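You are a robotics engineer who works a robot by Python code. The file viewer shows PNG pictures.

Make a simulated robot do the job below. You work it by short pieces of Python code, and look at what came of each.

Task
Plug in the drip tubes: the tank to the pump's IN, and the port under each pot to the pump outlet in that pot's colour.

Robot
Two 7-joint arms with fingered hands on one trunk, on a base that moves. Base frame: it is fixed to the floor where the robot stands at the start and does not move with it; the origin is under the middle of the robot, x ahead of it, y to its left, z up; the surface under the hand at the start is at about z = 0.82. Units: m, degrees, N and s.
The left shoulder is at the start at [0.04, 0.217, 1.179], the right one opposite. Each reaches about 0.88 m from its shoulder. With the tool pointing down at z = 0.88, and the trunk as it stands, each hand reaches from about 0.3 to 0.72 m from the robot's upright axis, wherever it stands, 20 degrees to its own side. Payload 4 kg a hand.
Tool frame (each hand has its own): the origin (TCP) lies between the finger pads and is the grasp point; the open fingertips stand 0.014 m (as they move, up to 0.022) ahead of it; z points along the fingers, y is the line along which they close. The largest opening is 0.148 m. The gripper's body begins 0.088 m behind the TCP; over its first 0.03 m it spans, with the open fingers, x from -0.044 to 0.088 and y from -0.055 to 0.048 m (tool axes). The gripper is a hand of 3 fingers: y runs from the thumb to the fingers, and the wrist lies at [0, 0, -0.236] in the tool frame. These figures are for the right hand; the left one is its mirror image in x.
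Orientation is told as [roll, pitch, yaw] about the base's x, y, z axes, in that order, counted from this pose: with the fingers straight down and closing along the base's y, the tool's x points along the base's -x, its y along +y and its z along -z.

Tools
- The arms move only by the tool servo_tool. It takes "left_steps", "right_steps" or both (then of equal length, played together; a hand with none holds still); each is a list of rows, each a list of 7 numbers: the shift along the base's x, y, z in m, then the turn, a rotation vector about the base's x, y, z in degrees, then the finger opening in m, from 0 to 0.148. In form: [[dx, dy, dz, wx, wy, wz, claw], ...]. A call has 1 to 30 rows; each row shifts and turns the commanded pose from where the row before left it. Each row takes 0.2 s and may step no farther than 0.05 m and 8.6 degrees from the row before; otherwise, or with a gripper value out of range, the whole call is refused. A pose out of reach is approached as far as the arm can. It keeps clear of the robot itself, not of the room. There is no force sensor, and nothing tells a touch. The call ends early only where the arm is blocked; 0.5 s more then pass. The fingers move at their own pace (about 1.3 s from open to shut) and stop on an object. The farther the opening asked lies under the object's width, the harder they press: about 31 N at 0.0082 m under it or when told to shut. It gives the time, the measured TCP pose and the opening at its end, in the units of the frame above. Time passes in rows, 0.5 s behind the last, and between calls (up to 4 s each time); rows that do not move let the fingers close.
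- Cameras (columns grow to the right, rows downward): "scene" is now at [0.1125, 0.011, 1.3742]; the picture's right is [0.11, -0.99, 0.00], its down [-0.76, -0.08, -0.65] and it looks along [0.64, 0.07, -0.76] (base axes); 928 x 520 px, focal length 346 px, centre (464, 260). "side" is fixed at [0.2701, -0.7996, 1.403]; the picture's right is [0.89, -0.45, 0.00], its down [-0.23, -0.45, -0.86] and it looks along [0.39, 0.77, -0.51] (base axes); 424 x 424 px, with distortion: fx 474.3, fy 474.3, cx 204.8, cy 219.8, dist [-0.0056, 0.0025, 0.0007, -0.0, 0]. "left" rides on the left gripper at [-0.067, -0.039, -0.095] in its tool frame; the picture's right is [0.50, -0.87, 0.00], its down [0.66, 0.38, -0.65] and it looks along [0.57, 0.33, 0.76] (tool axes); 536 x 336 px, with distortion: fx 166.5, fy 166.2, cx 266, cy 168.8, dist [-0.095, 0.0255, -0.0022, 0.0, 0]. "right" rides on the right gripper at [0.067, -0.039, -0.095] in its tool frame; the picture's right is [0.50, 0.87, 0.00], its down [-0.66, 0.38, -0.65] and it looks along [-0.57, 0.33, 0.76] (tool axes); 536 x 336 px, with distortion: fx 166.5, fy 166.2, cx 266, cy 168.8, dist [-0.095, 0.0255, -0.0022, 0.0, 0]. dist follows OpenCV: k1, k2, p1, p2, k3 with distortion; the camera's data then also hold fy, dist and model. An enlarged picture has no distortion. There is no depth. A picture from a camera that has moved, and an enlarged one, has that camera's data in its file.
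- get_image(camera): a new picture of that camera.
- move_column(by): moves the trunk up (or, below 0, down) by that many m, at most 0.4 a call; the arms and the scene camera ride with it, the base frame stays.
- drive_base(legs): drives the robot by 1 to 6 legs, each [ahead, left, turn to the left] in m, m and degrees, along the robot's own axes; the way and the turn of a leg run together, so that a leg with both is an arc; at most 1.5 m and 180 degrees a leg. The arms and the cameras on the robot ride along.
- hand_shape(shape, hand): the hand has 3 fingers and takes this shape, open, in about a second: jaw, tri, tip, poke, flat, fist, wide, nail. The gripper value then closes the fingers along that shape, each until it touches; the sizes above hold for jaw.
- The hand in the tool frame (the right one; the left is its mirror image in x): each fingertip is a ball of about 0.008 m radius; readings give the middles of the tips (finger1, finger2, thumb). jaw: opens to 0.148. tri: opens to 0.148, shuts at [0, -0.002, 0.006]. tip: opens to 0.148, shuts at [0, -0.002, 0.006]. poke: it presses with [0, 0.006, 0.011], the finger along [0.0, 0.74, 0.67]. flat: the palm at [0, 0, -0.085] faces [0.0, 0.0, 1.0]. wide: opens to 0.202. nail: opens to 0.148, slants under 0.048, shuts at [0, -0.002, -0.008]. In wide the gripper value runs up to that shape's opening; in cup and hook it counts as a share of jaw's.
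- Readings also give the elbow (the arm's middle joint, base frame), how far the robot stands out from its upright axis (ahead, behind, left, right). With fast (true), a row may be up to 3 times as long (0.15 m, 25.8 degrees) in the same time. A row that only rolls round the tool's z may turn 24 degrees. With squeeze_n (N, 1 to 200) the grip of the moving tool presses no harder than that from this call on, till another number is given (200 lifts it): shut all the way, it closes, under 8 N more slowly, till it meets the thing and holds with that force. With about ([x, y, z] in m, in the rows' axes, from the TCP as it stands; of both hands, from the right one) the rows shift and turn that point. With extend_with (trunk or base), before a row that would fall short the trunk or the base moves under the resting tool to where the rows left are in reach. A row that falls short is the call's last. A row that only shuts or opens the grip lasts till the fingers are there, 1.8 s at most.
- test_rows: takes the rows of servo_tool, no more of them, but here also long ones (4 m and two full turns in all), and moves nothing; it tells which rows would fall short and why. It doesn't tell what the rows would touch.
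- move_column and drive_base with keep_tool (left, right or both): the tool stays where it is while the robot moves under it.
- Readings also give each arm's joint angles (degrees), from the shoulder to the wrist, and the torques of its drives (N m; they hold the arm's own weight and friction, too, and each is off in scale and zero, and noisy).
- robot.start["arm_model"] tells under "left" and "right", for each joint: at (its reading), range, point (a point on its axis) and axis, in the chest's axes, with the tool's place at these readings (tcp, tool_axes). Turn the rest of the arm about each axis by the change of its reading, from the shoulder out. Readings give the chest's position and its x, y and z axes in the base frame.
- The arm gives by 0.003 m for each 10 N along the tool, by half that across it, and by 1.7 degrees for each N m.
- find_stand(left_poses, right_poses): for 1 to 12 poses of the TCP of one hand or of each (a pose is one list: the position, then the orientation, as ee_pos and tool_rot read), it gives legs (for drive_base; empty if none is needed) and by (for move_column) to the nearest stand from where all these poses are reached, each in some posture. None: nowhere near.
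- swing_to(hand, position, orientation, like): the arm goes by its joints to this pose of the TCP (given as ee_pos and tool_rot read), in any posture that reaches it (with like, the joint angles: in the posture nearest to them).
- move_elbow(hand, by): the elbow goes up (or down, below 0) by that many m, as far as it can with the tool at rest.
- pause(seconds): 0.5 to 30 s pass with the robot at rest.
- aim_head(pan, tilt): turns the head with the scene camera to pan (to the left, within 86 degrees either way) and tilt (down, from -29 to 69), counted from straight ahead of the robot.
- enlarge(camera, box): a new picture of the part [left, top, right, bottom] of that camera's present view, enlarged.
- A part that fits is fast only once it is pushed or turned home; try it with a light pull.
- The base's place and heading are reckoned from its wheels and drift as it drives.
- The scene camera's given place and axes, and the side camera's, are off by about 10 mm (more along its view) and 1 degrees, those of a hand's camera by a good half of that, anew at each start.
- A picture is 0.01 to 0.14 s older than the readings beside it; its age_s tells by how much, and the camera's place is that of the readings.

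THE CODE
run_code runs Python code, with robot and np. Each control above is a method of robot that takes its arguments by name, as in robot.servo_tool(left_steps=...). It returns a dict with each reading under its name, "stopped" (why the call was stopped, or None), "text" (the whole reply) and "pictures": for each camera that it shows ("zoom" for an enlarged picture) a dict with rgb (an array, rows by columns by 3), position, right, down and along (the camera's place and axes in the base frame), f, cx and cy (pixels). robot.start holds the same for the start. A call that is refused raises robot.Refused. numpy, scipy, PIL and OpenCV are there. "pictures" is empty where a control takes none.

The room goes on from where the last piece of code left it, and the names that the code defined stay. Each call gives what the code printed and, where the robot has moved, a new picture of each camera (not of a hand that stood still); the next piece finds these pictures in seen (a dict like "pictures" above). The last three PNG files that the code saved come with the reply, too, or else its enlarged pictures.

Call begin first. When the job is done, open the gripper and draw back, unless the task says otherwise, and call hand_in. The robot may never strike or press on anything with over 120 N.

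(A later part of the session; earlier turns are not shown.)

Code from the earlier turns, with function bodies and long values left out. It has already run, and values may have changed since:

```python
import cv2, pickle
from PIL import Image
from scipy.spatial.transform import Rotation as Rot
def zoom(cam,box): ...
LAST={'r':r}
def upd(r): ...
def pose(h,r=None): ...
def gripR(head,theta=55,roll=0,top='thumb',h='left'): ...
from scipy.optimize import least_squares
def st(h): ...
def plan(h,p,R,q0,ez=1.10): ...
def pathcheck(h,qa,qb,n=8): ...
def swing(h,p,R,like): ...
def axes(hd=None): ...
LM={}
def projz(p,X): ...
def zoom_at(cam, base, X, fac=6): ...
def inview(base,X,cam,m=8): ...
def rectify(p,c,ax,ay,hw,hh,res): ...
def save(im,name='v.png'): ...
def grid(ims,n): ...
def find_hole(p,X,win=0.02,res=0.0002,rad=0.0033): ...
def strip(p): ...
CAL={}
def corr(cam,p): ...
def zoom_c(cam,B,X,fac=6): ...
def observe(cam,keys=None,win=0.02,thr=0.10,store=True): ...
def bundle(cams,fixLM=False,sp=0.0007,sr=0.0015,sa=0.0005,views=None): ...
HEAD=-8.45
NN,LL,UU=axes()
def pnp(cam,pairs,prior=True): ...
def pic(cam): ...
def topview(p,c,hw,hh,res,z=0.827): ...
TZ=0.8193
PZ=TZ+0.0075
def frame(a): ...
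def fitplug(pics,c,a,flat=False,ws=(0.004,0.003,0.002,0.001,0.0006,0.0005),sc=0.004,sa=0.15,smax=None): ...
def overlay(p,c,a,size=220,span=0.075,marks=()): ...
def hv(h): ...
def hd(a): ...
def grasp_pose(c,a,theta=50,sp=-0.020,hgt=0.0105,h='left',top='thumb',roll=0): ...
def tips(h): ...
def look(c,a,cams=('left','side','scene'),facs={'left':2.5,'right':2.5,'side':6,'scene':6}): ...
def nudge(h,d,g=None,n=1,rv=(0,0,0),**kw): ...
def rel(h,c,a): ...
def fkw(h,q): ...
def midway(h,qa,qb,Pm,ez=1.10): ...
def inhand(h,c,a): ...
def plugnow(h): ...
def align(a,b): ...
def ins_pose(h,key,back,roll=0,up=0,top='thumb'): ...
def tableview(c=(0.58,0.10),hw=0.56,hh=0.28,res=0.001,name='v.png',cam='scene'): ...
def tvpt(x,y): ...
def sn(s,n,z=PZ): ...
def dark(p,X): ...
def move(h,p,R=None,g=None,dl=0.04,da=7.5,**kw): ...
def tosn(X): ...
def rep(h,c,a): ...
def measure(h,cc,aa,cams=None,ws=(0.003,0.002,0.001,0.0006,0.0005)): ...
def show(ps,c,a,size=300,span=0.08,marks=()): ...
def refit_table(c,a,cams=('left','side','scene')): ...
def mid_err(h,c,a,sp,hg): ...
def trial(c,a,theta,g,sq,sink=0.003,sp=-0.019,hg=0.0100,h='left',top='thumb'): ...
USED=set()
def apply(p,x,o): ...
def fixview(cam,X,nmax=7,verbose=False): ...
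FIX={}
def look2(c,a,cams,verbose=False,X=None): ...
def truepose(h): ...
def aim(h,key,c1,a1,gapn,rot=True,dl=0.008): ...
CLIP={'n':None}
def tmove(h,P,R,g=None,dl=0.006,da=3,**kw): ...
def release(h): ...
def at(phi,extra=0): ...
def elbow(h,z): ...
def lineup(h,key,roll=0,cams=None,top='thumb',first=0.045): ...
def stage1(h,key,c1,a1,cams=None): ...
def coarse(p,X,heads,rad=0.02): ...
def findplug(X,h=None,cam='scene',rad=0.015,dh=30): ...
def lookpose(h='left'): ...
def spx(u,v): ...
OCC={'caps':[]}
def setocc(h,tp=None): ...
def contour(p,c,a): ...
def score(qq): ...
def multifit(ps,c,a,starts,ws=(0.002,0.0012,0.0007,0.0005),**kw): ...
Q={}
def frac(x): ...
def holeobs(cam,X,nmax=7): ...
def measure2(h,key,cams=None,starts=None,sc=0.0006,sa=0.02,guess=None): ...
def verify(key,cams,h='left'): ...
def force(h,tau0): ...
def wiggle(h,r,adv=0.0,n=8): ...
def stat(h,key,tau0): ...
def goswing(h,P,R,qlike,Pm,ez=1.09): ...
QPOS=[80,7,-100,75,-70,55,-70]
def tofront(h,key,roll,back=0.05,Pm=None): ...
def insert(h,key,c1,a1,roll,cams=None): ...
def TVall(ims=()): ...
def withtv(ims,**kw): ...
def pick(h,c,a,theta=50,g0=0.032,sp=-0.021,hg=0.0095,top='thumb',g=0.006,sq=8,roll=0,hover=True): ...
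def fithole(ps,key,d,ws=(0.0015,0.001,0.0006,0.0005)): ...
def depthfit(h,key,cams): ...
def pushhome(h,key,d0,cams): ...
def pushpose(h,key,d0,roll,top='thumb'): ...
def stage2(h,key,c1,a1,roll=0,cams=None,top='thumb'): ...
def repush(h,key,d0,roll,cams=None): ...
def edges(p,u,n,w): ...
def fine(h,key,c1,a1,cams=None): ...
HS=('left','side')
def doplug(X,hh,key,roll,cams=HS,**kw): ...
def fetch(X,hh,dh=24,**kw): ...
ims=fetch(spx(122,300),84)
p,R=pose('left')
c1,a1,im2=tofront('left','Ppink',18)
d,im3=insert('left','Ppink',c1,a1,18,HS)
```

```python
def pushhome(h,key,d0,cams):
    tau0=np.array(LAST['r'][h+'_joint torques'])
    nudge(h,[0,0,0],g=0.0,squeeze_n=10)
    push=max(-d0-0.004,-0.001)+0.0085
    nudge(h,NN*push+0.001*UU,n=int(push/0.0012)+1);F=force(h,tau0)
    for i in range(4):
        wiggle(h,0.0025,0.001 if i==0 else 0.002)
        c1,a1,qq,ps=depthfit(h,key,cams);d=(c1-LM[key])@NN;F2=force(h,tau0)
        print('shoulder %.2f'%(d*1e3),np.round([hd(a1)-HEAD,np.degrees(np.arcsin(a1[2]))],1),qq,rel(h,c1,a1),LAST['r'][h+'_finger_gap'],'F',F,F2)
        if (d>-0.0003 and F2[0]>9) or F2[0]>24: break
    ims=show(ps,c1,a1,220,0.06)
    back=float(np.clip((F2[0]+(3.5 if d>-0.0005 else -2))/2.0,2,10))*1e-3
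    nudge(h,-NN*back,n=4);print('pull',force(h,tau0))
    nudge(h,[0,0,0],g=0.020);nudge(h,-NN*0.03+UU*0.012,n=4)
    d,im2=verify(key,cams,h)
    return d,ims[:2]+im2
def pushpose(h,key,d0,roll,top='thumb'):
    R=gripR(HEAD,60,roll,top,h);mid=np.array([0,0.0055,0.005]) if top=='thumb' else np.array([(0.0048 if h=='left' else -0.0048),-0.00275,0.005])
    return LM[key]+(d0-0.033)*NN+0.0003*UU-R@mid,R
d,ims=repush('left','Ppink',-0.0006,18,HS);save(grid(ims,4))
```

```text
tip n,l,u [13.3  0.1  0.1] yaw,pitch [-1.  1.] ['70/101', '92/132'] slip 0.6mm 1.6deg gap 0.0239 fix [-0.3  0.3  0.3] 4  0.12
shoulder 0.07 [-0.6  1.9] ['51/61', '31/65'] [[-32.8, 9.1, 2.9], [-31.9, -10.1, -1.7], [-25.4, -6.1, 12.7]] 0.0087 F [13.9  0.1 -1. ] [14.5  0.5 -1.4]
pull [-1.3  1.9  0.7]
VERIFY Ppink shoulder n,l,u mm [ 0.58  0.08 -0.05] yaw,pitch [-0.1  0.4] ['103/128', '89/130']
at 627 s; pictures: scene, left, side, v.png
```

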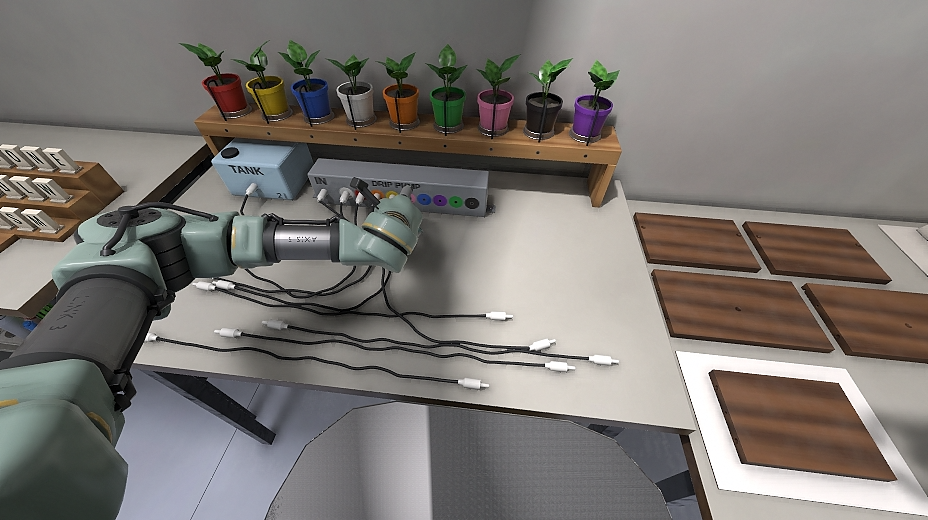

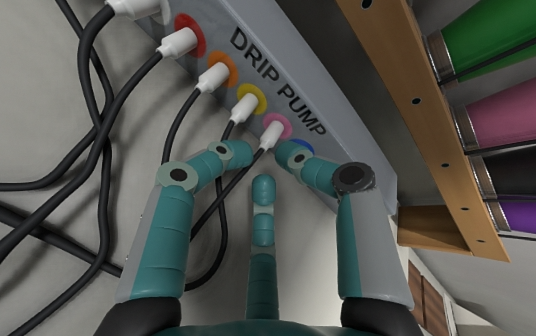

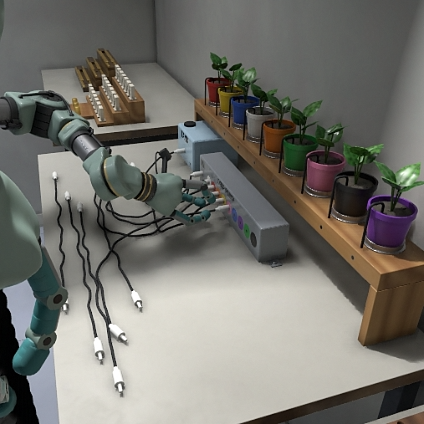

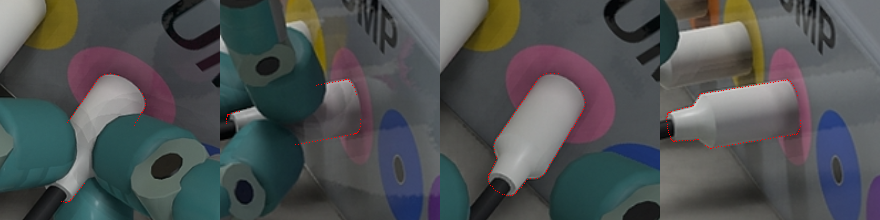

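```python
lookpose();doplug(spx(499,316),-97,'Pblue',18)
```

```text
found [-0.0804  0.4833  0.8268] head -94.2 ['153/204']
leg [ 71.  74. -86. 114. -32.   6. -72.] zmin 1.000 zmax 1.146 nmax 0.646
leg [  78.   40.  -85.  115. -100.   50.  -30.] zmin 0.941 zmax 1.000 nmax 0.580
left [0.4668, -0.1329, 0.9409] [-50.1, 0.0, -4.2] gap 0.0297 q [77.1, 39.6, -83.7, 115.9, -101.5, 50.6, -28.6] elb [0.4171, 0.3232, 1.0878] chest [0.0305, -0.0527, 1.1492]
down [[-19.0, 21.9, 2.0], [-18.2, -20.1, 2.0], [4.7, 1.9, 28.3]] [-0.8  1.  -1.2]
shut [[-16.2, 14.9, 1.4], [-16.4, -9.8, 1.9], [-8.0, 3.0, 15.0]] 0.0154 [-1.1  1.8  1.7]
held ['51/128', '82/99'] [-1.3 -7.  19.2] [[-18.3, 11.8, -1.4], [-19.0, -13.4, -1.1], [-11.2, -1.0, 12.6]] 0.015 width 25.2
leg [  82.   51. -106.  109.  -53.   -6.  -45.] zmin 0.911 zmax 0.950 nmax 0.600
leg [  80.   32.  -95.  112.   61. -110.  -69.] zmin 0.912 zmax 1.004 nmax 0.699
left [0.6564, 0.0144, 0.9119] [-51.0, -17.7, 81.6] gap 0.0153 q [80.4, 31.4, -95.3, 112.9, 61.5, -111.0, -67.7] elb [0.4388, 0.2723, 1.0918] chest [0.031, -0.0544, 1.1478]
left [0.6877, 0.0116, 0.873] [-51.0, -18.4, 81.6] gap 0.0153 q [77.2, 29.2, -97.0, 103.4, 53.6, -101.5, -73.3] elb [0.4398, 0.2607, 1.0718] chest [0.031, -0.0544, 1.1478]
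tip n,l,u [-36.    1.1   3.8] yaw,pitch [ 1.6 -0.2] ['93/124', '88/139', '0/0'] slip 0.6mm 1.5deg gap 0.0153 fix [-0.5  0.1  0.2] 5 own 0.12
[[-19.5, 13.1, 6.2], [-20.4, -12.1, -1.7], [-11.3, -4.4, 14.9]]
tip n,l,u [-3.2 -0.4 -0.6] yaw,pitch [-0.2  0.3] ['98/127', '88/138'] slip 1.5mm 0.2deg gap 0.0153 fix [ 0.1 -0.8  0.9] 4 own 0.15
tip n,l,u [ 9.6 -0.1  0.1] yaw,pitch [-0.7 -0. ] ['48/66', '37/79'] slip 0.9mm 0.6deg gap 0.0153 fix [-0.  -0.1  0. ] 3  0.07
want depth 9.5
tip n,l,u [ 9.7 -0.1  0.1] yaw,pitch [-0.9  1.3] ['79/97', '62/95'] slip 1.2mm 1.5deg gap 0.0254 fix [ 1.  -0.4  0.2] 4  0.06
shoulder -3.63 [-0.6  4. ] ['38/59', '36/67'] [[-32.9, 9.7, 5.2], [-33.5, -9.4, -0.9], [-24.7, -5.4, 13.8]] 0.008 F [17.  -1.3 -1.8] [15.8 -0.4 -2.1]
shoulder 0.02 [-0.7  3.9] ['46/60', '39/66'] [[-31.4, 9.8, 4.2], [-31.9, -9.4, -1.9], [-23.2, -5.3, 12.8]] 0.0074 F [17.  -1.3 -1.8] [12.6 -0.2 -1.8]
pull [-2.2  0.1  0.5]
VERIFY Pblue shoulder n,l,u mm [ 0.34  0.01 -0.2 ] yaw,pitch [-0.3  1.7] ['111/129', '95/139']
at 685 s; pictures: scene, left, side, v.png
```

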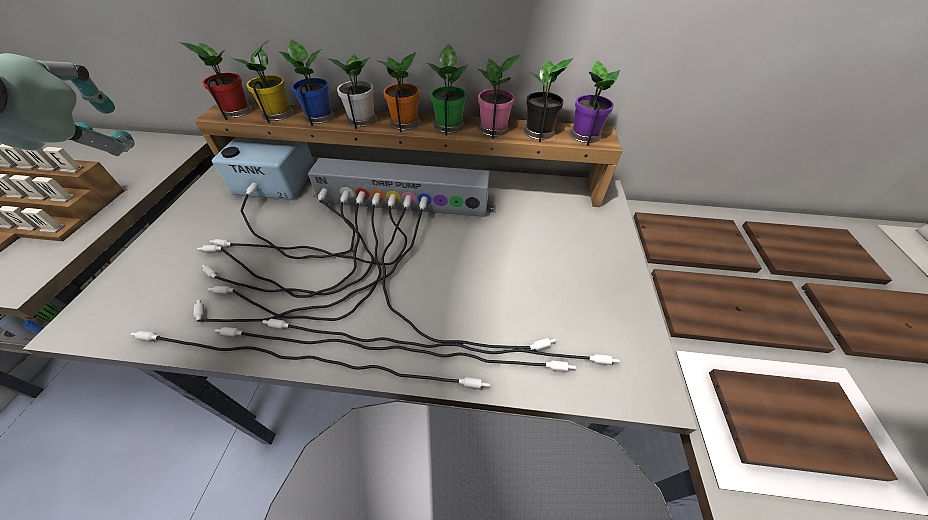

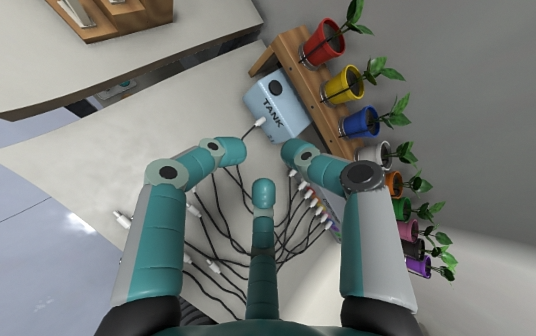

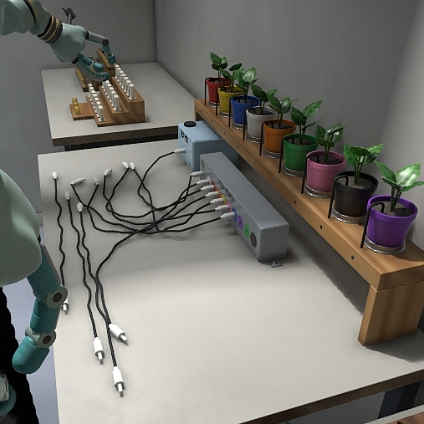

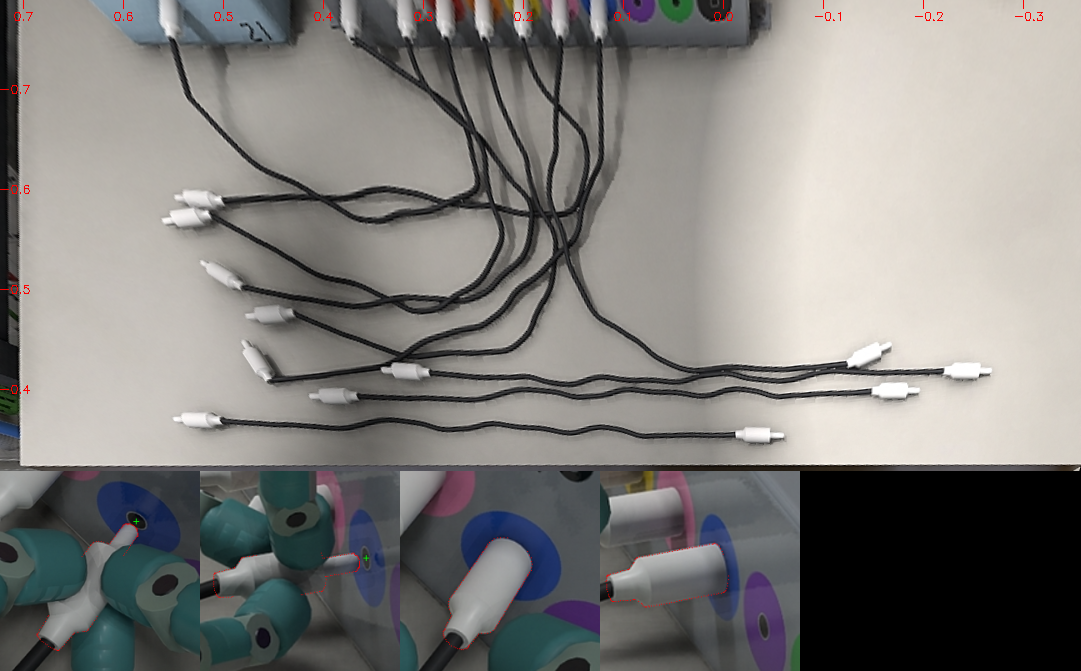

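```python
z1=zoom('scene',[290,185,450,345]);z2=zoom('scene',[180,225,360,345]);z3=zoom('side',[65,150,245,265])
Image.fromarray(z1['rgb']).save('a.png');Image.fromarray(z2['rgb']).save('b.png')
z3=zoom('side',[130,170,235,250]);Image.fromarray(cv2.resize(z3['rgb'],None,fx=2,fy=2,interpolation=cv2.INTER_CUBIC)).save('c.png')
```

```text
at 685 s; pictures: a.png, b.png, c.png
```

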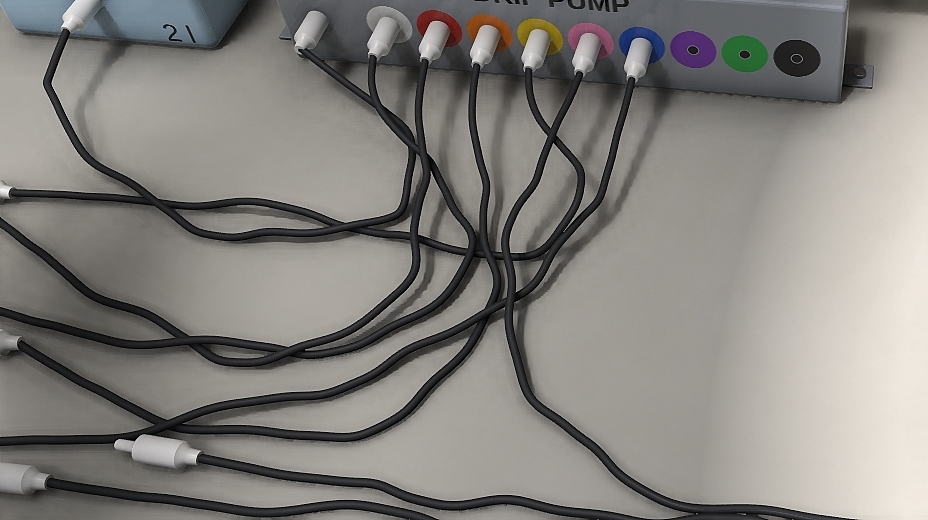

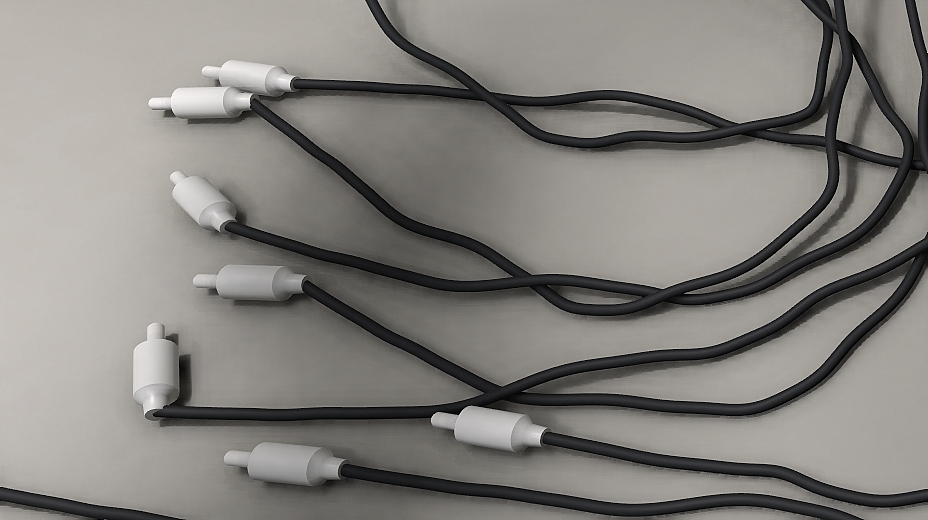

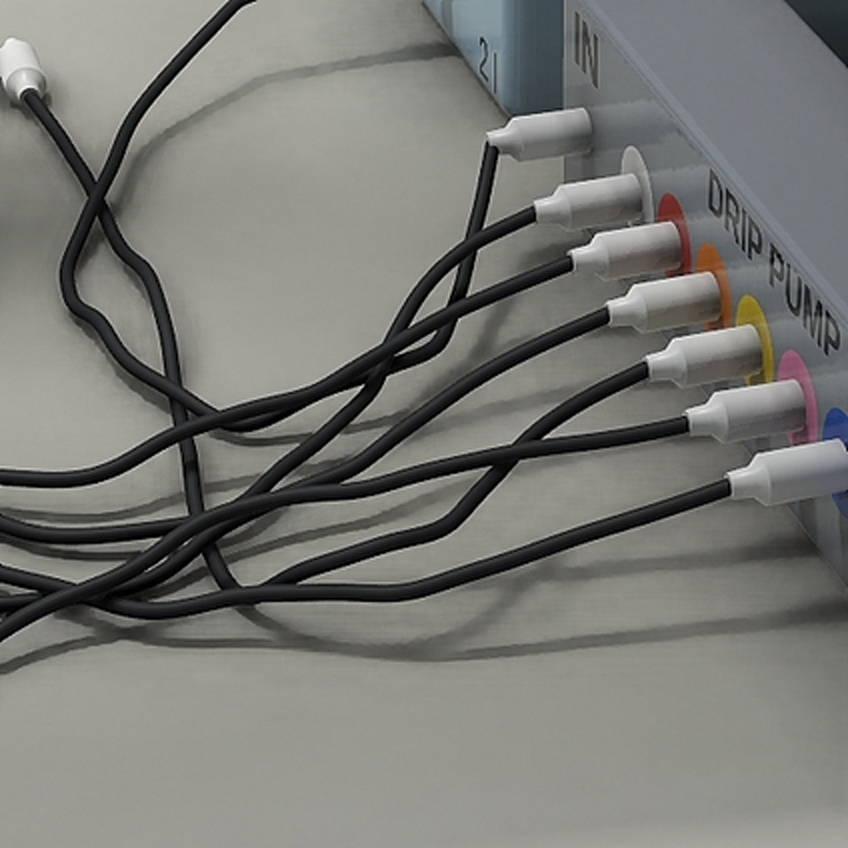

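```python
ims=fetch(spx(199,309),25,dh=30);st('left');save(grid(ims,3))
p,R=pose('left');move('left',p+[0,0,0.08],R)
c1,a1,im2=tofront('left','Sblue',0);save(grid(ims+im2,6))
```

```text
found [0.4713 0.437  0.8268] head 25.0 ['144/176']
left [0.4848, 0.3938, 0.9612] [-50.1, 0.2, 115.1] gap 0.0318 q [76.6, 97.7, -85.6, 142.8, 60.7, -91.7, -64.5] elb [0.1304, 0.5237, 1.1527] chest [0.0295, -0.053, 1.1435]
down [[-21.7, 21.7, 1.0], [-21.4, -20.0, 0.6], [1.7, 0.9, 27.6]] [-1.3  0.2 -1.4]
shut [[-17.7, 12.2, 2.7], [-18.7, -13.6, 2.3], [-10.3, 1.6, 13.1]] 0.0129 [-2.8 -0.4  1.5]
held ['55/128', '73/89'] [ 1.3 -5.2 23.1] [[-19.2, 12.1, 4.0], [-20.3, -13.3, 3.2], [-14.2, 0.4, 14.4]] 0.0127 width 25.4
left [0.4789, 0.3926, 0.8835] [-50.1, -0.4, 115.1] gap 0.0127 q [65.1, 93.9, -94.2, 139.8, 39.8, -86.0, -54.0] elb [0.1542, 0.5195, 1.1422] chest [0.0294, -0.0522, 1.142]
left [0.7947, 0.2619, 0.9663] [-51.0, 0.1, 81.4] gap 0.0126 q [77.7, 56.6, -76.1, 81.3, 72.0, -54.2, -132.6] elb [0.3588, 0.4092, 1.1088] chest [0.0307, -0.0533, 1.1501]
tip n,l,u [-36.4  -1.6   1.3] yaw,pitch [-1.4 -2.4] ['92/113', '95/113', '45/48'] slip 2.2mm 2.7deg gap 0.0126 fix [0.7 0.2 0.7] 1 own 0.13
[[-18.1, 12.3, 2.9], [-19.0, -13.1, 2.3], [-13.3, 0.8, 13.5]]
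at 705 s; pictures: scene, left, side, v.png
```

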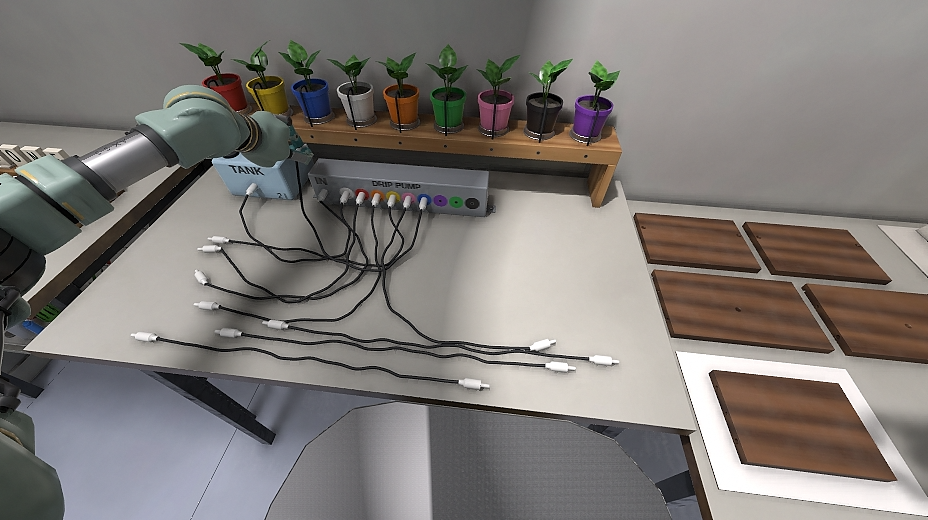

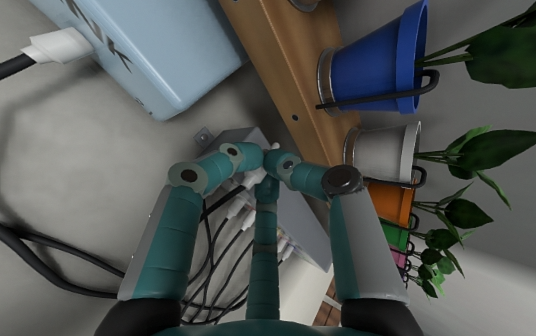

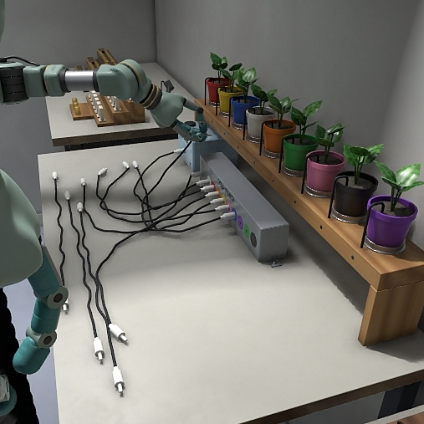

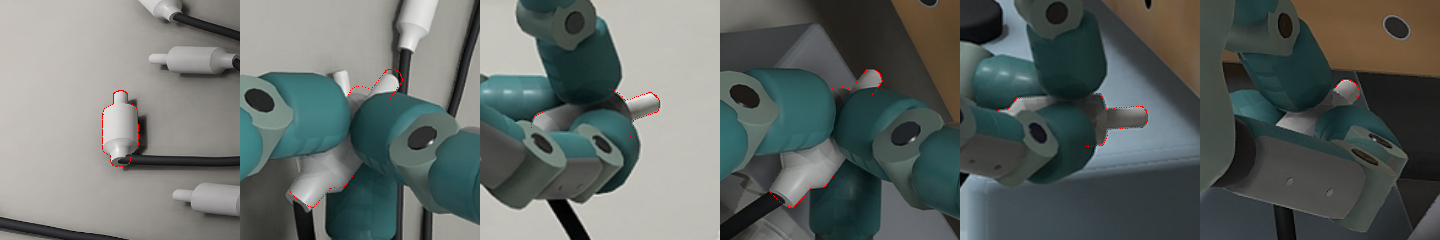

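```python
def depthfit(h,key,cams):
    CLIP['n']=LM[key]@NN;ps=look2(LM[key],NN,cams)
    if h: setocc(h,truepose(h))
    else: OCC['caps']=[]
    use=[p for p,cam in zip(ps,cams) if cam=='side' or len(FIX[cam][2])>=2]
    res=[fithole(use,key,d) for d in (0.0003,-0.0038,-0.006)];res.sort(key=lambda t:-score(t[2]))
    return (*res[0],ps)
ALL=('left','side','scene')
d,im3=insert('left','Sblue',c1,a1,0,ALL)
lookpose();TVall(im3)
```

```text
tip n,l,u [-4.5  0.1 -0.6] yaw,pitch [-0.  -0.1] ['84/118', '88/116', '40/44'] slip 1.8mm 0.1deg gap 0.0126 fix [ 0.  -0.4  0.2] 2 own 0.13
tip n,l,u [ 8.9  2.  -0.9] yaw,pitch [-0.3 -0.6] ['17/64', '18/52', '0/0'] slip 0.8mm 0.5deg gap 0.0126 fix [ 1.  -0.2  0.7] 2  0.02
want depth 9.5
Traceback (most recent call last):
  File "code87", line 10, in <module>
    d,im3=insert('left','Sblue',c1,a1,0,ALL)
          ~~~~~~^^^^^^^^^^^^^^^^^^^^^^^^^^^^
  File "code73", line 6, in insert
    save(grid(ims+im2,3));raise RuntimeError('stage 1 doubtful')
                          ^^^^^^^^^^^^^^^^^^^^^^^^^^^^^^^^^^^^^^
RuntimeError: stage 1 doubtful
at 709 s; pictures: scene, left, side, v.png
```

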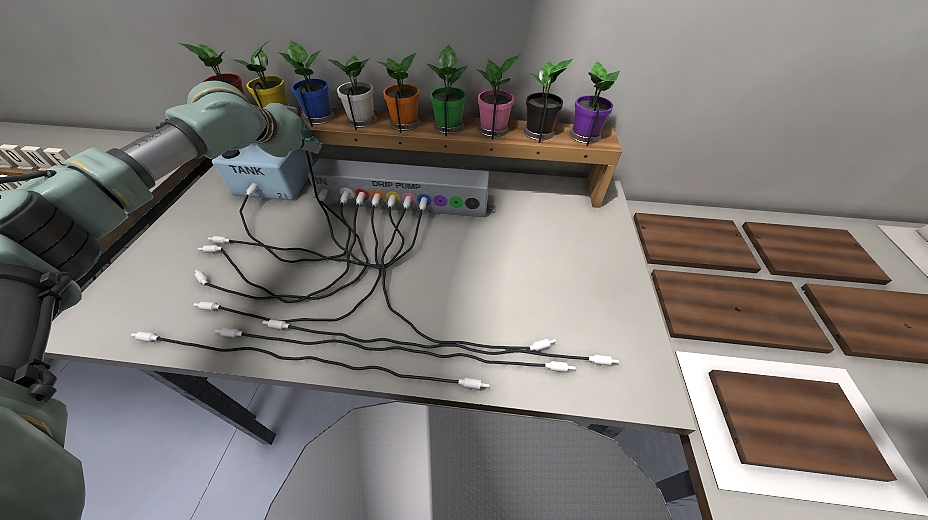

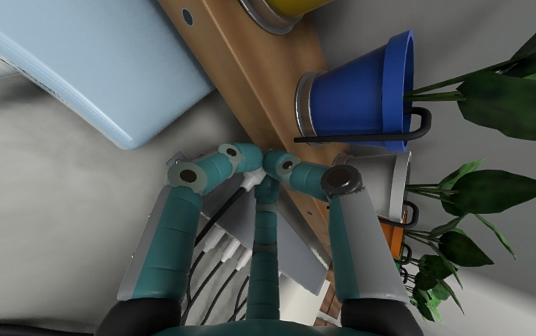

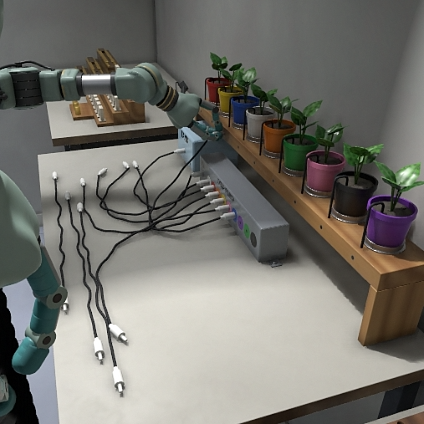

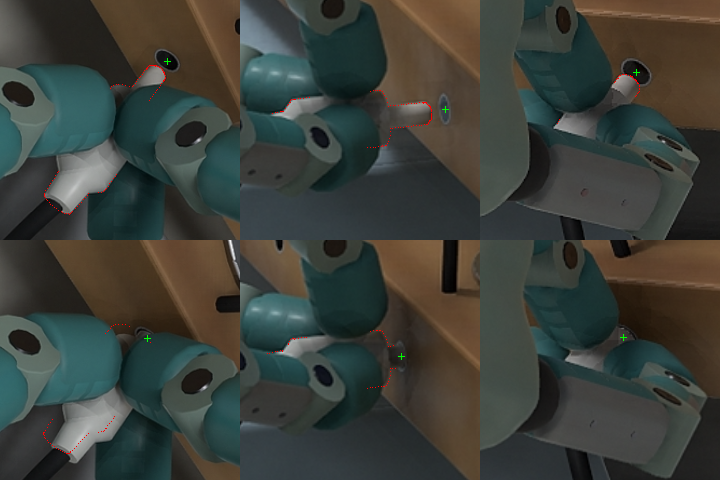

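```python
c1,a1,ps=measure2('left','Sblue',ALL,guess=(LM['Sblue']-0.005*NN,NN),starts=[(0,0,0),(-2,0,0),(2,0,0),(-4,0,0)]);rep('left',c1,a1)
save(grid(show(ps,c1,a1,380,0.06,[LM['Sblue']]),3))
```

```text
tip n,l,u [8.2 0.1 1. ] yaw,pitch [0.8 0.5] ['36/67', '16/51', '1/0'] slip 1.6mm 0.9deg gap 0.0126 fix [ 1.  -0.2  0.7] 2  0.02
[[-20.7, 12.6, 2.9], [-20.3, -12.0, 1.8], [-14.2, 1.8, 12.8]] [[-10.3, 3.8, 4.0], [14.3, 4.7, 4.9], [0.6, -7.9, 3.1]] 0.0126 [18.76, 0.12, 6.38, -0.68]
at 709 s; pictures: v.png
```

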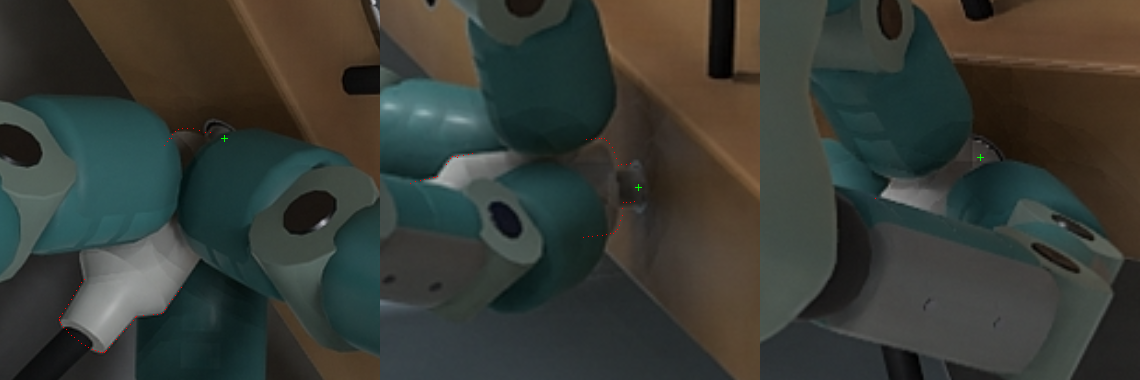

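```python
d,im3=stage2('left','Sblue',c1,a1,0,ALL)
lookpose();TVall(im3)
```

```text
tip n,l,u [ 8.1  0.2 -0.2] yaw,pitch [0.9 1.8] ['80/104', '57/95', '39/40'] slip 1.8mm 1.9deg gap 0.025 fix [0.2 0.  1.1] 2  0.24
shoulder 0.07 [0.9 1.8] ['32/58', '34/45'] [[-33.4, 12.0, -0.1], [-34.6, -9.4, -1.4], [-24.3, 0.8, 13.6]] 0.0091 F [19.2 -0.3 -2.1] [12.8 -0.1 -1.7]
pull [-3.3 -1.6 -1.2]
VERIFY Sblue shoulder n,l,u mm [ 0.55 -0.07 -0.21] yaw,pitch [1.2 1.3] ['96/136', '97/110']
at 724 s; pictures: scene, left, side, v.png
```

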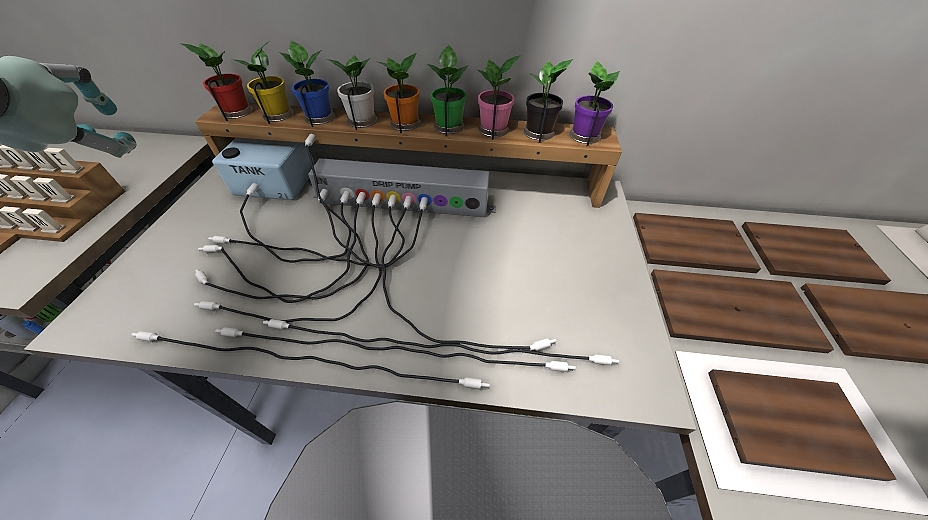

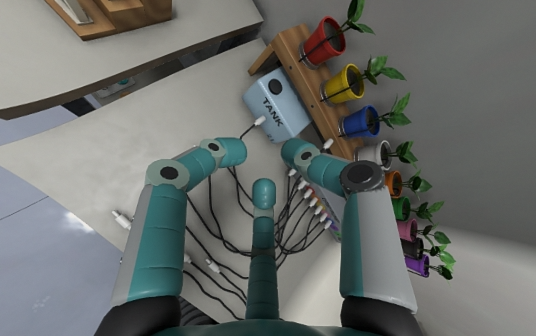

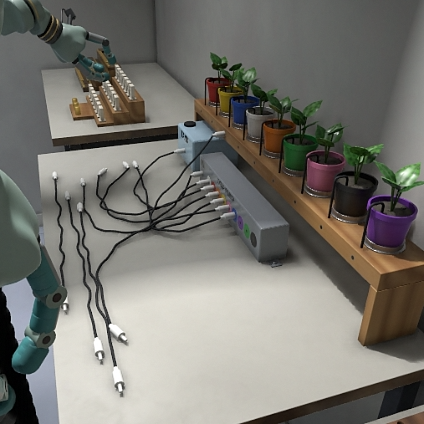

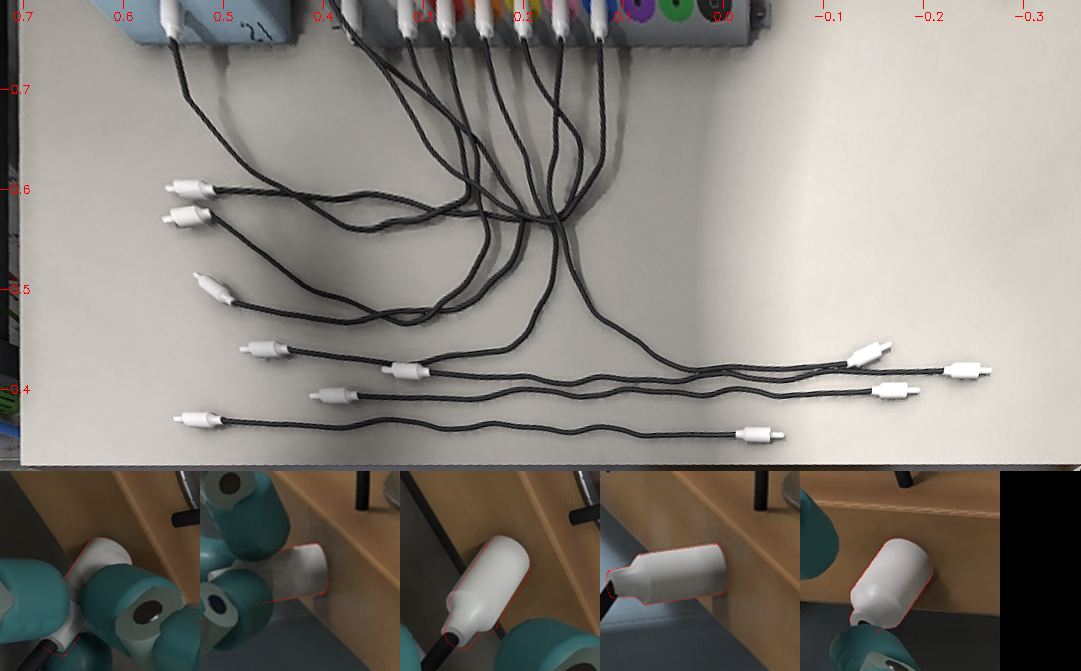

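```python
def insert(h,key,c1,a1,roll,cams=None):
    c1,a1,ims=fine(h,key,c1,a1,cams)
    c1,a1,im2=stage1(h,key,c1,a1,cams);t=c1+0.0138*a1-LM[key]
    if np.hypot(t@LL,t[2])>0.0012 or t@NN<0.005 or Q['slip']>0.003 or frac(Q['qq'][0])<0.45:
        c1,a1,ps=measure2(h,key,cams,guess=(LM[key]-0.005*NN,NN),starts=[(0,0,0),(-2,0,0),(2,0,0),(-5,0,0)]);t=c1+0.0138*a1-LM[key];im2=show(ps,c1,a1,240,0.065,[LM[key]])
        if np.hypot(t@LL,t[2])>0.0013 or t@NN<0.005 or frac(Q['qq'][0])<0.45 or max(x[0] for x in rel(h,c1,a1))>-6:
            save(grid(ims+im2,3));LAST['ca']=(c1,a1);raise RuntimeError('stage 1 doubtful')
    d,im3=stage2(h,key,c1,a1,roll,cams)
    return d,ims[:2]+im3[2:]
def doshelf(X,hh,key,roll=0,cams=ALL,via=(),**kw):
    ims=fetch(X,hh,**kw);save(grid(ims,3))
    p,R=pose('left')
    if LAST['r']['left_joint angles'][5]<0: move('left',p+[0,0,0.08],R)
    for P_,R_ in via: move('left',P_,R_,dl=0.025,da=5)
    c1,a1,im2=tofront('left',key,roll);save(grid(ims+im2,6));LAST['ca']=(c1,a1)
    fr=sorted(frac(x) for x in Q['qq'] if int(x.split('/')[1])>25)
    if len(fr)<2 or fr[-2]<0.5: raise RuntimeError('first fit doubtful')
    d,im3=insert('left',key,c1,a1,roll,cams)
    lookpose();TVall(im3)
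doshelf(spx(202,276),45,'Swhite')
```

```text
found [0.5167 0.5068 0.8268] head 44.5 ['119/159']
left [0.5628, 0.4221, 0.9603] [-49.9, -0.4, 134.6] gap 0.032 q [92.6, 79.5, -103.8, 123.3, 69.5, -108.5, -43.6] elb [0.2423, 0.4951, 1.1626] chest [0.0294, -0.0524, 1.1653]
down [[-21.2, 21.0, 1.6], [-22.3, -21.3, 1.0], [0.8, -1.2, 28.4]] [-0.1  0.  -1.1]
shut [[-17.6, 12.8, 2.0], [-17.2, -12.9, 1.9], [-9.1, -1.6, 15.2]] 0.0145 [-1.7 -0.6  1.6]
held ['60/122', '28/44'] [ 0.7 -5.5 23.5] [[-22.7, 13.0, 2.1], [-20.6, -12.6, 2.1], [-13.6, -0.0, 14.2]] 0.0135 width 25.7
left [0.7794, 0.1617, 0.9665] [-50.9, 0.4, 81.4] gap 0.0135 q [87.3, 50.2, -93.1, 90.4, 62.6, -57.3, -107.1] elb [0.3869, 0.3818, 1.1469] chest [0.0296, -0.0522, 1.1567]
tip n,l,u [-37.5  -1.    1.7] yaw,pitch [-0.7 -2.2] ['82/116', '94/114', '28/29'] slip 1.8mm 2.2deg gap 0.0135 fix [0.2 0.6 1.8] 1 own 0.08
[[-18.5, 11.7, 2.3], [-19.0, -12.2, 1.8], [-11.5, -0.2, 14.4]]
tip n,l,u [-4.6 -0.2 -0.2] yaw,pitch [0.6 0.5] ['89/122', '69/112', '24/26'] slip 1.5mm 0.7deg gap 0.0146 fix [ 0.2 -1.2  0.9] 2 own 0.16
tip n,l,u [ 9.5 -0.2 -0.4] yaw,pitch [1.2 1.1] ['50/68', '11/48', '1/0'] slip 1.0mm 0.8deg gap 0.014 fix [ 0.8 -0.2  0.1] 1  0.03
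want depth 9.5
tip n,l,u [ 9.   0.5 -0.4] yaw,pitch [1.  1.9] ['78/101', '56/93', '16/40'] slip 2.1mm 2.1deg gap 0.0249 fix [ 0.2 -0.2  0.9] 1  0.14
shoulder 0.14 [1.2 0.9] ['32/62', '20/38'] [[-32.9, 9.8, 3.1], [-34.5, -9.6, 2.7], [-27.4, 1.2, 15.5]] 0.0068 F [ 6.1 -1.2  0.5] [11.4 -1.  -0.3]
pull [-4.7 -1.  -0.4]
VERIFY Swhite shoulder n,l,u mm [ 0.69  0.06 -0.15] yaw,pitch [0.5 0.7] ['105/134', '96/99']
at 764 s; pictures: scene, side, v.png
```

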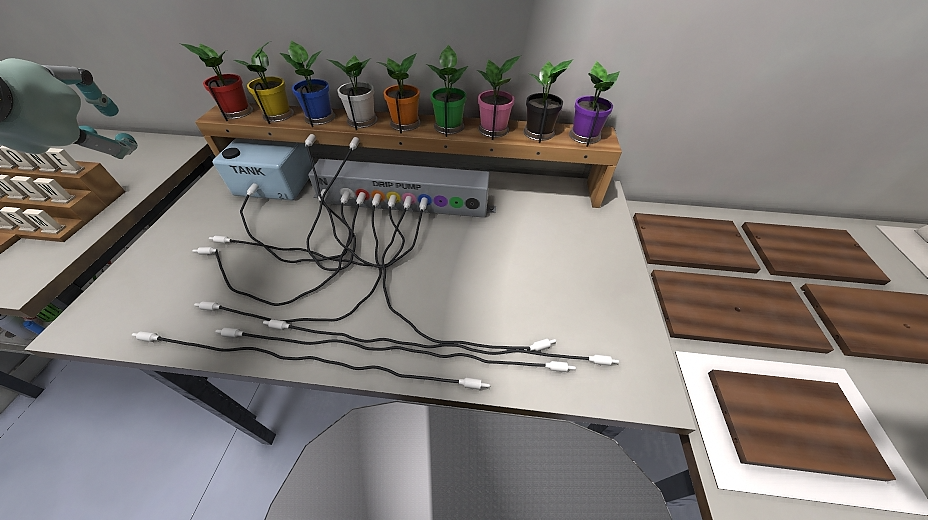

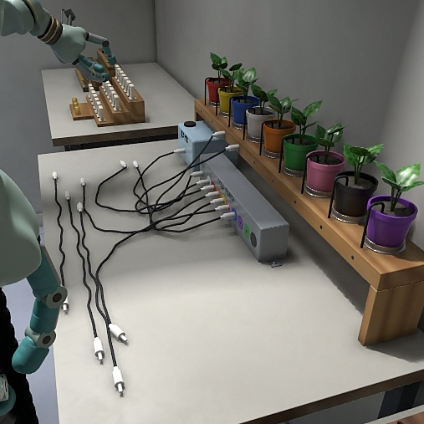

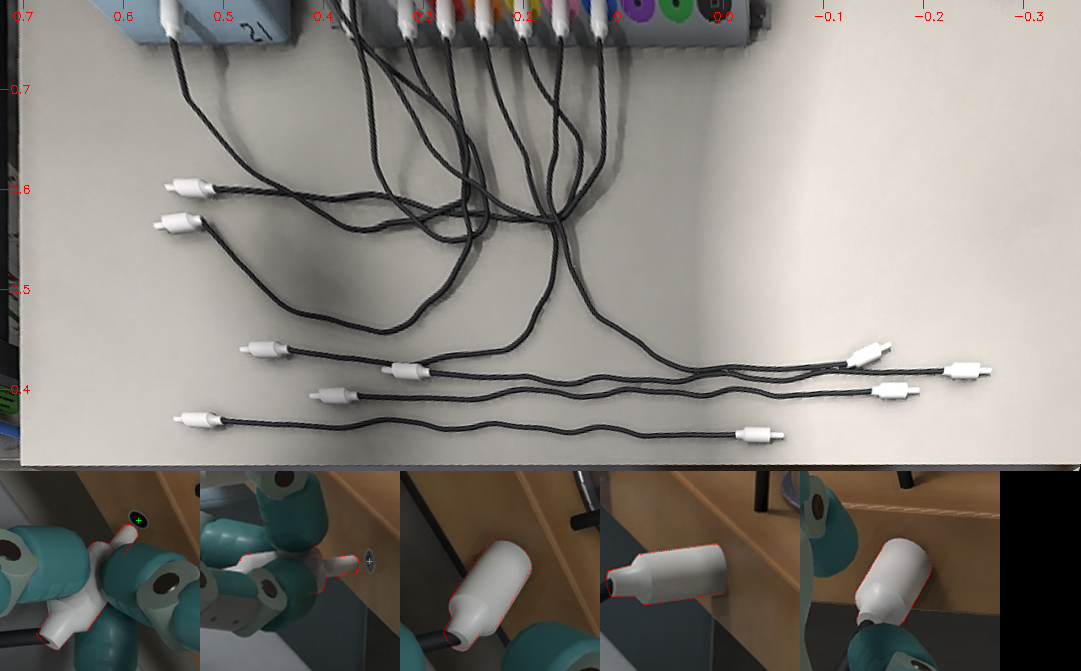

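```python
for key,rolls in [('Syellow',(0,15,25)),('Sred',(25,35,45,55)),('Sorange',(0,)),('Sgreen',(0,)),('Spink',(0,-15)),('Sblack',(0,-20)),('Spurple',(-20,-35,-50))]:
    for ro in rolls:
        out=[]
        for th,back in ((51,0.022),(60,0.03)):
            R=gripR(HEAD,th,ro);P=LM[key]-back*NN+0.008*UU
            q,e1,e2=plan('left',P,R,[70,50,-80,70,50,-60,-110],1.10);out.append('%s e=%.3f/%.1f'%(np.round(q).astype(int).tolist(),e1,e2))
        print(key,ro,*out)
save(np.zeros((8,8,3),np.uint8))
```

```text
Syellow 0 [78, 48, -71, 46, 90, -47, -169] e=0.002/2.6 [79, 54, -84, 55, 90, -28, -169] e=0.000/0.7
Syellow 15 [77, 48, -70, 52, 73, -49, -165] e=0.000/0.0 [76, 54, -79, 61, 63, -33, -156] e=0.000/0.0
Syellow 25 [77, 48, -74, 57, 60, -50, -157] e=0.000/0.0 [77, 54, -82, 64, 49, -36, -148] e=0.000/0.0
Sred 25 [94, 44, -126, 37, 90, -19, -169] e=0.004/5.7 [97, 47, -140, 42, 90, -1, -169] e=0.002/3.0
Sred 35 [96, 42, -139, 37, 90, -16, -169] e=0.001/1.3 [87, 51, -110, 43, 65, -13, -169] e=0.000/0.0
Sred 45 [80, 46, -86, 40, 50, -34, -169] e=0.000/0.0 [78, 52, -89, 47, 38, -22, -161] e=0.000/0.0
Sred 55 [79, 46, -91, 44, 33, -36, -156] e=0.000/0.0 [79, 52, -95, 49, 18, -25, -144] e=0.000/0.0
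Sorange 0 [80, 33, -79, 77, 60, -68, -108] e=0.000/0.0 [80, 37, -87, 86, 45, -62, -94] e=0.000/0.0
Sgreen 0 [81, 22, -81, 75, 58, -75, -98] e=0.000/0.0 [81, 25, -89, 83, 45, -72, -84] e=0.000/0.0
Spink 0 [81, 8, -81, 65, 57, -79, -93] e=0.000/0.0 [82, 11, -90, 74, 46, -77, -79] e=0.000/0.0
Spink -15 [81, 13, -82, 70, 57, -66, -87] e=0.000/0.0 [82, 15, -90, 77, 43, -66, -70] e=0.000/0.0
Sblack 0 [81, -9, -77, 46, 51, -77, -96] e=0.000/0.0 [82, -5, -89, 58, 46, -76, -80] e=0.000/0.0
Sblack -20 [81, 0, -82, 57, 55, -63, -84] e=0.000/0.0 [82, 2, -91, 65, 42, -64, -65] e=0.000/0.0
Spurple -20 [84, -20, -90, 28, 60, -51, -91] e=0.001/1.1 [81, -18, -90, 39, 42, -57, -71] e=0.000/0.0
Spurple -35 [81, -13, -85, 39, 52, -45, -80] e=0.000/0.0 [82, -12, -96, 47, 37, -50, -53] e=0.000/0.0
Spurple -50 [82, -7, -95, 46, 44, -30, -58] e=0.000/0.0 [83, -8, -102, 52, 26, -42, -29] e=0.000/0.0
at 764 s; pictures: v.png
```

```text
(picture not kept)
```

```python
def relocal(views):
    global NN,LL,HEAD
    data=[]
    for cam,o,obs in views: data+=[(o,LM[k].copy(),d,vi) for vi in [len(set(x[3] for x in data))] for k,d in obs]
    nv=len(set(x[3] for x in data));c0=np.mean([x[1] for x in data],0)
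    def T(x,X): return c0+Rot.from_rotvec([0,0,x[2]]).apply(X-c0)+[x[0],x[1],0]
    def f(x):
        V=x[3:].reshape(-1,6);r=[np.cross(T(x,X)-o-V[vi,:3],Rot.from_rotvec(V[vi,3:]).apply(d))/0.00015 for o,X,d,vi in data]
        return np.r_[np.concatenate(r),(V[:,:3]/0.0008).ravel(),(V[:,3:]/0.0012).ravel()]
    s=least_squares(f,np.zeros(3+6*nv),loss='soft_l1',x_scale=1e-3);x=s.x
    print('shift mm',x[:2]*1e3,'deg',np.degrees(x[2]),'n',len(data),'res max',np.abs(s.fun[:3*len(data)]).max()*0.15)
    ps=corr('side',SIDE0);M=np.stack([ps['right'],ps['down'],ps['along']],1);Rz=Rot.from_rotvec([0,0,x[2]]).as_matrix()
    M0=np.stack([SIDE0['right'],SIDE0['down'],SIDE0['along']],1);u,_,vt=np.linalg.svd(M0);M0=u@vt
    CAL['side']=np.r_[M0.T@(T(x,ps['position'])-SIDE0['position']),Rot.from_matrix(M0.T@Rz@M).as_rotvec()]
    for k in LM: LM[k]=T(x,LM[k])
    HEAD+=np.degrees(x[2]);NN,LL,_=axes()
def wideobs(cam,win=0.012):
    o,ims=observe(cam,keys=[k for k in LM if k not in USED],win=win,thr=0.27,store=False);p=pic(cam)['position']
    return (cam,p,[(k,(v[0]-p)/np.linalg.norm(v[0]-p)) for k,v in o.items()]),ims
SIDE0=strip(robot.get_image(camera='side')['pictures']['side']);print(SIDE0['position'],sorted(USED))
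r=upd(robot.drive_base(legs=[[0,0.11,0]]));print(r['stopped'],r['robot x, y, heading'])
print(robot.get_image(camera='side')['pictures']['side']['position'])
v,ims=wideobs('scene');relocal([v]);save(grid(ims,10))
```

```text
[ 0.2701 -0.7996  1.403 ] ['PIN', 'Pblue', 'Porange', 'Ppink', 'Pred', 'Pwhite', 'Pyellow', 'Sblue', 'Swhite', 'tank']
None [0.0454, 0.058, -8.3]
[ 0.2701 -0.7996  1.403 ]
shift mm [-1.0077 -1.1246] deg 0.014942653166737534 n 10 res max 0.06439074431452418
at 766 s; pictures: scene, right, left, side, v.png
```

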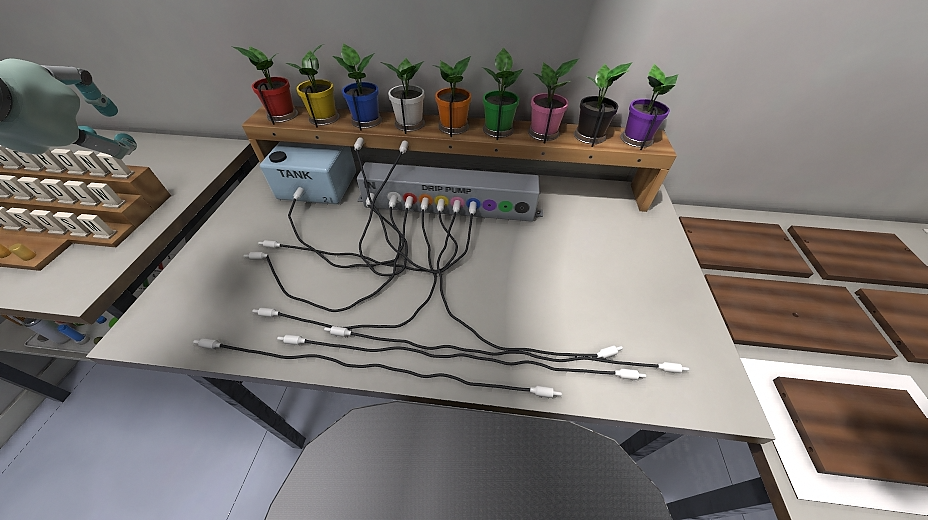

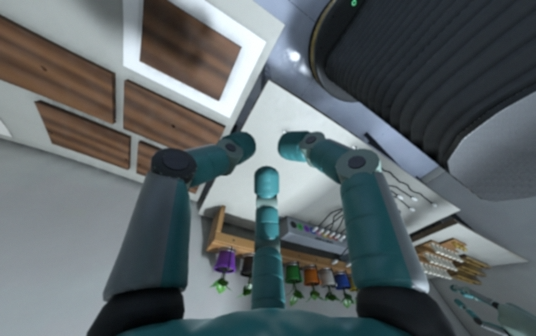

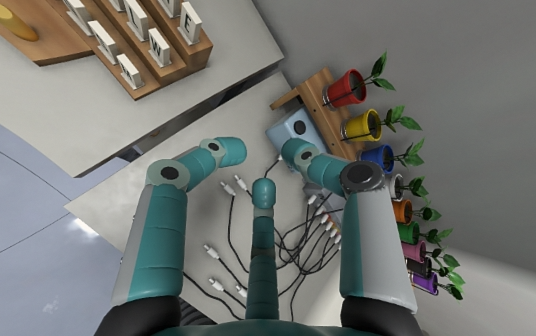

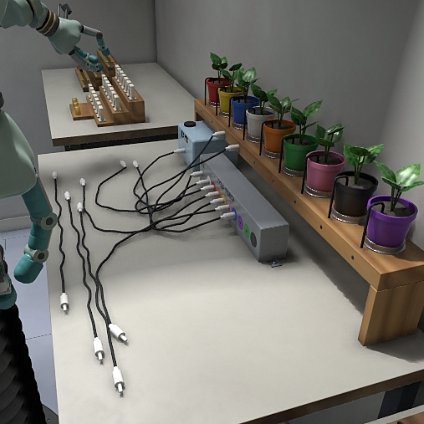

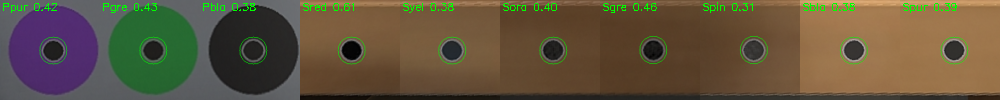

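```python
def lookpose(h='left'):
    p,R=pose(h);s0=np.array(LAST['r']['chest position'])@LL
    if p[2]<0.95: move(h,p-0.04*NN*(p@NN>0.62)+[0,0,0.07],None,dl=0.025)
    move(h,sn(s0+0.547,0.53,1.12),gripR(0,50,15),0.03)
def footprint(c,a,dyaw=0,theta=50,g0=0.032,sp=-0.021,size=0.075):
    B=robot.get_image(camera='scene')['pictures']['scene'];X=c-0.03*a;z=zoom_c('scene',B,X,6);res=0.0004;im=topview(z,X,size,size,res,PZ).copy()
    R=gripR(hd(a)+dyaw,theta);Rr=(g0+0.016)/2;P=c+sp*a;P[2]=TZ+0.0095;P=P-R@np.array([0,Rr/2,0.006]);ov=im.copy()
    def px(Y): return (int((size-(Y-X)@LL)/res),int((size-(Y-X)@NN)/res))
    for az in (30,150):
        u=hv(az);zt=np.array([0,0,1.]);t=Rr*u+0.006*zt;pts=[P+R@v for v in (t,t+0.018*u-0.0105*zt,t+0.037*u-0.042*zt)]
        cv2.line(ov,px(pts[0]),px(pts[1]),(255,0,0),int(0.019/res));cv2.line(ov,px(pts[1]),px(pts[2]),(255,200,0),int(0.012/res))
    return cv2.addWeighted(im,0.72,ov,0.28,0)
cY,aY,_=findplug(spx(269,244),82);cR,aR,_=findplug(spx(256,256),88)
save(grid([footprint(cY,aY,0,g0=0.028),footprint(cY,aY,12,g0=0.028),footprint(cR,aR,0,g0=0.028)],3))
```

```text
found [0.5411 0.6005 0.8268] head 80.3 ['126/185']
found [0.5528 0.564  0.8268] head 88.8 ['119/187']
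at 766 s; pictures: v.png
```

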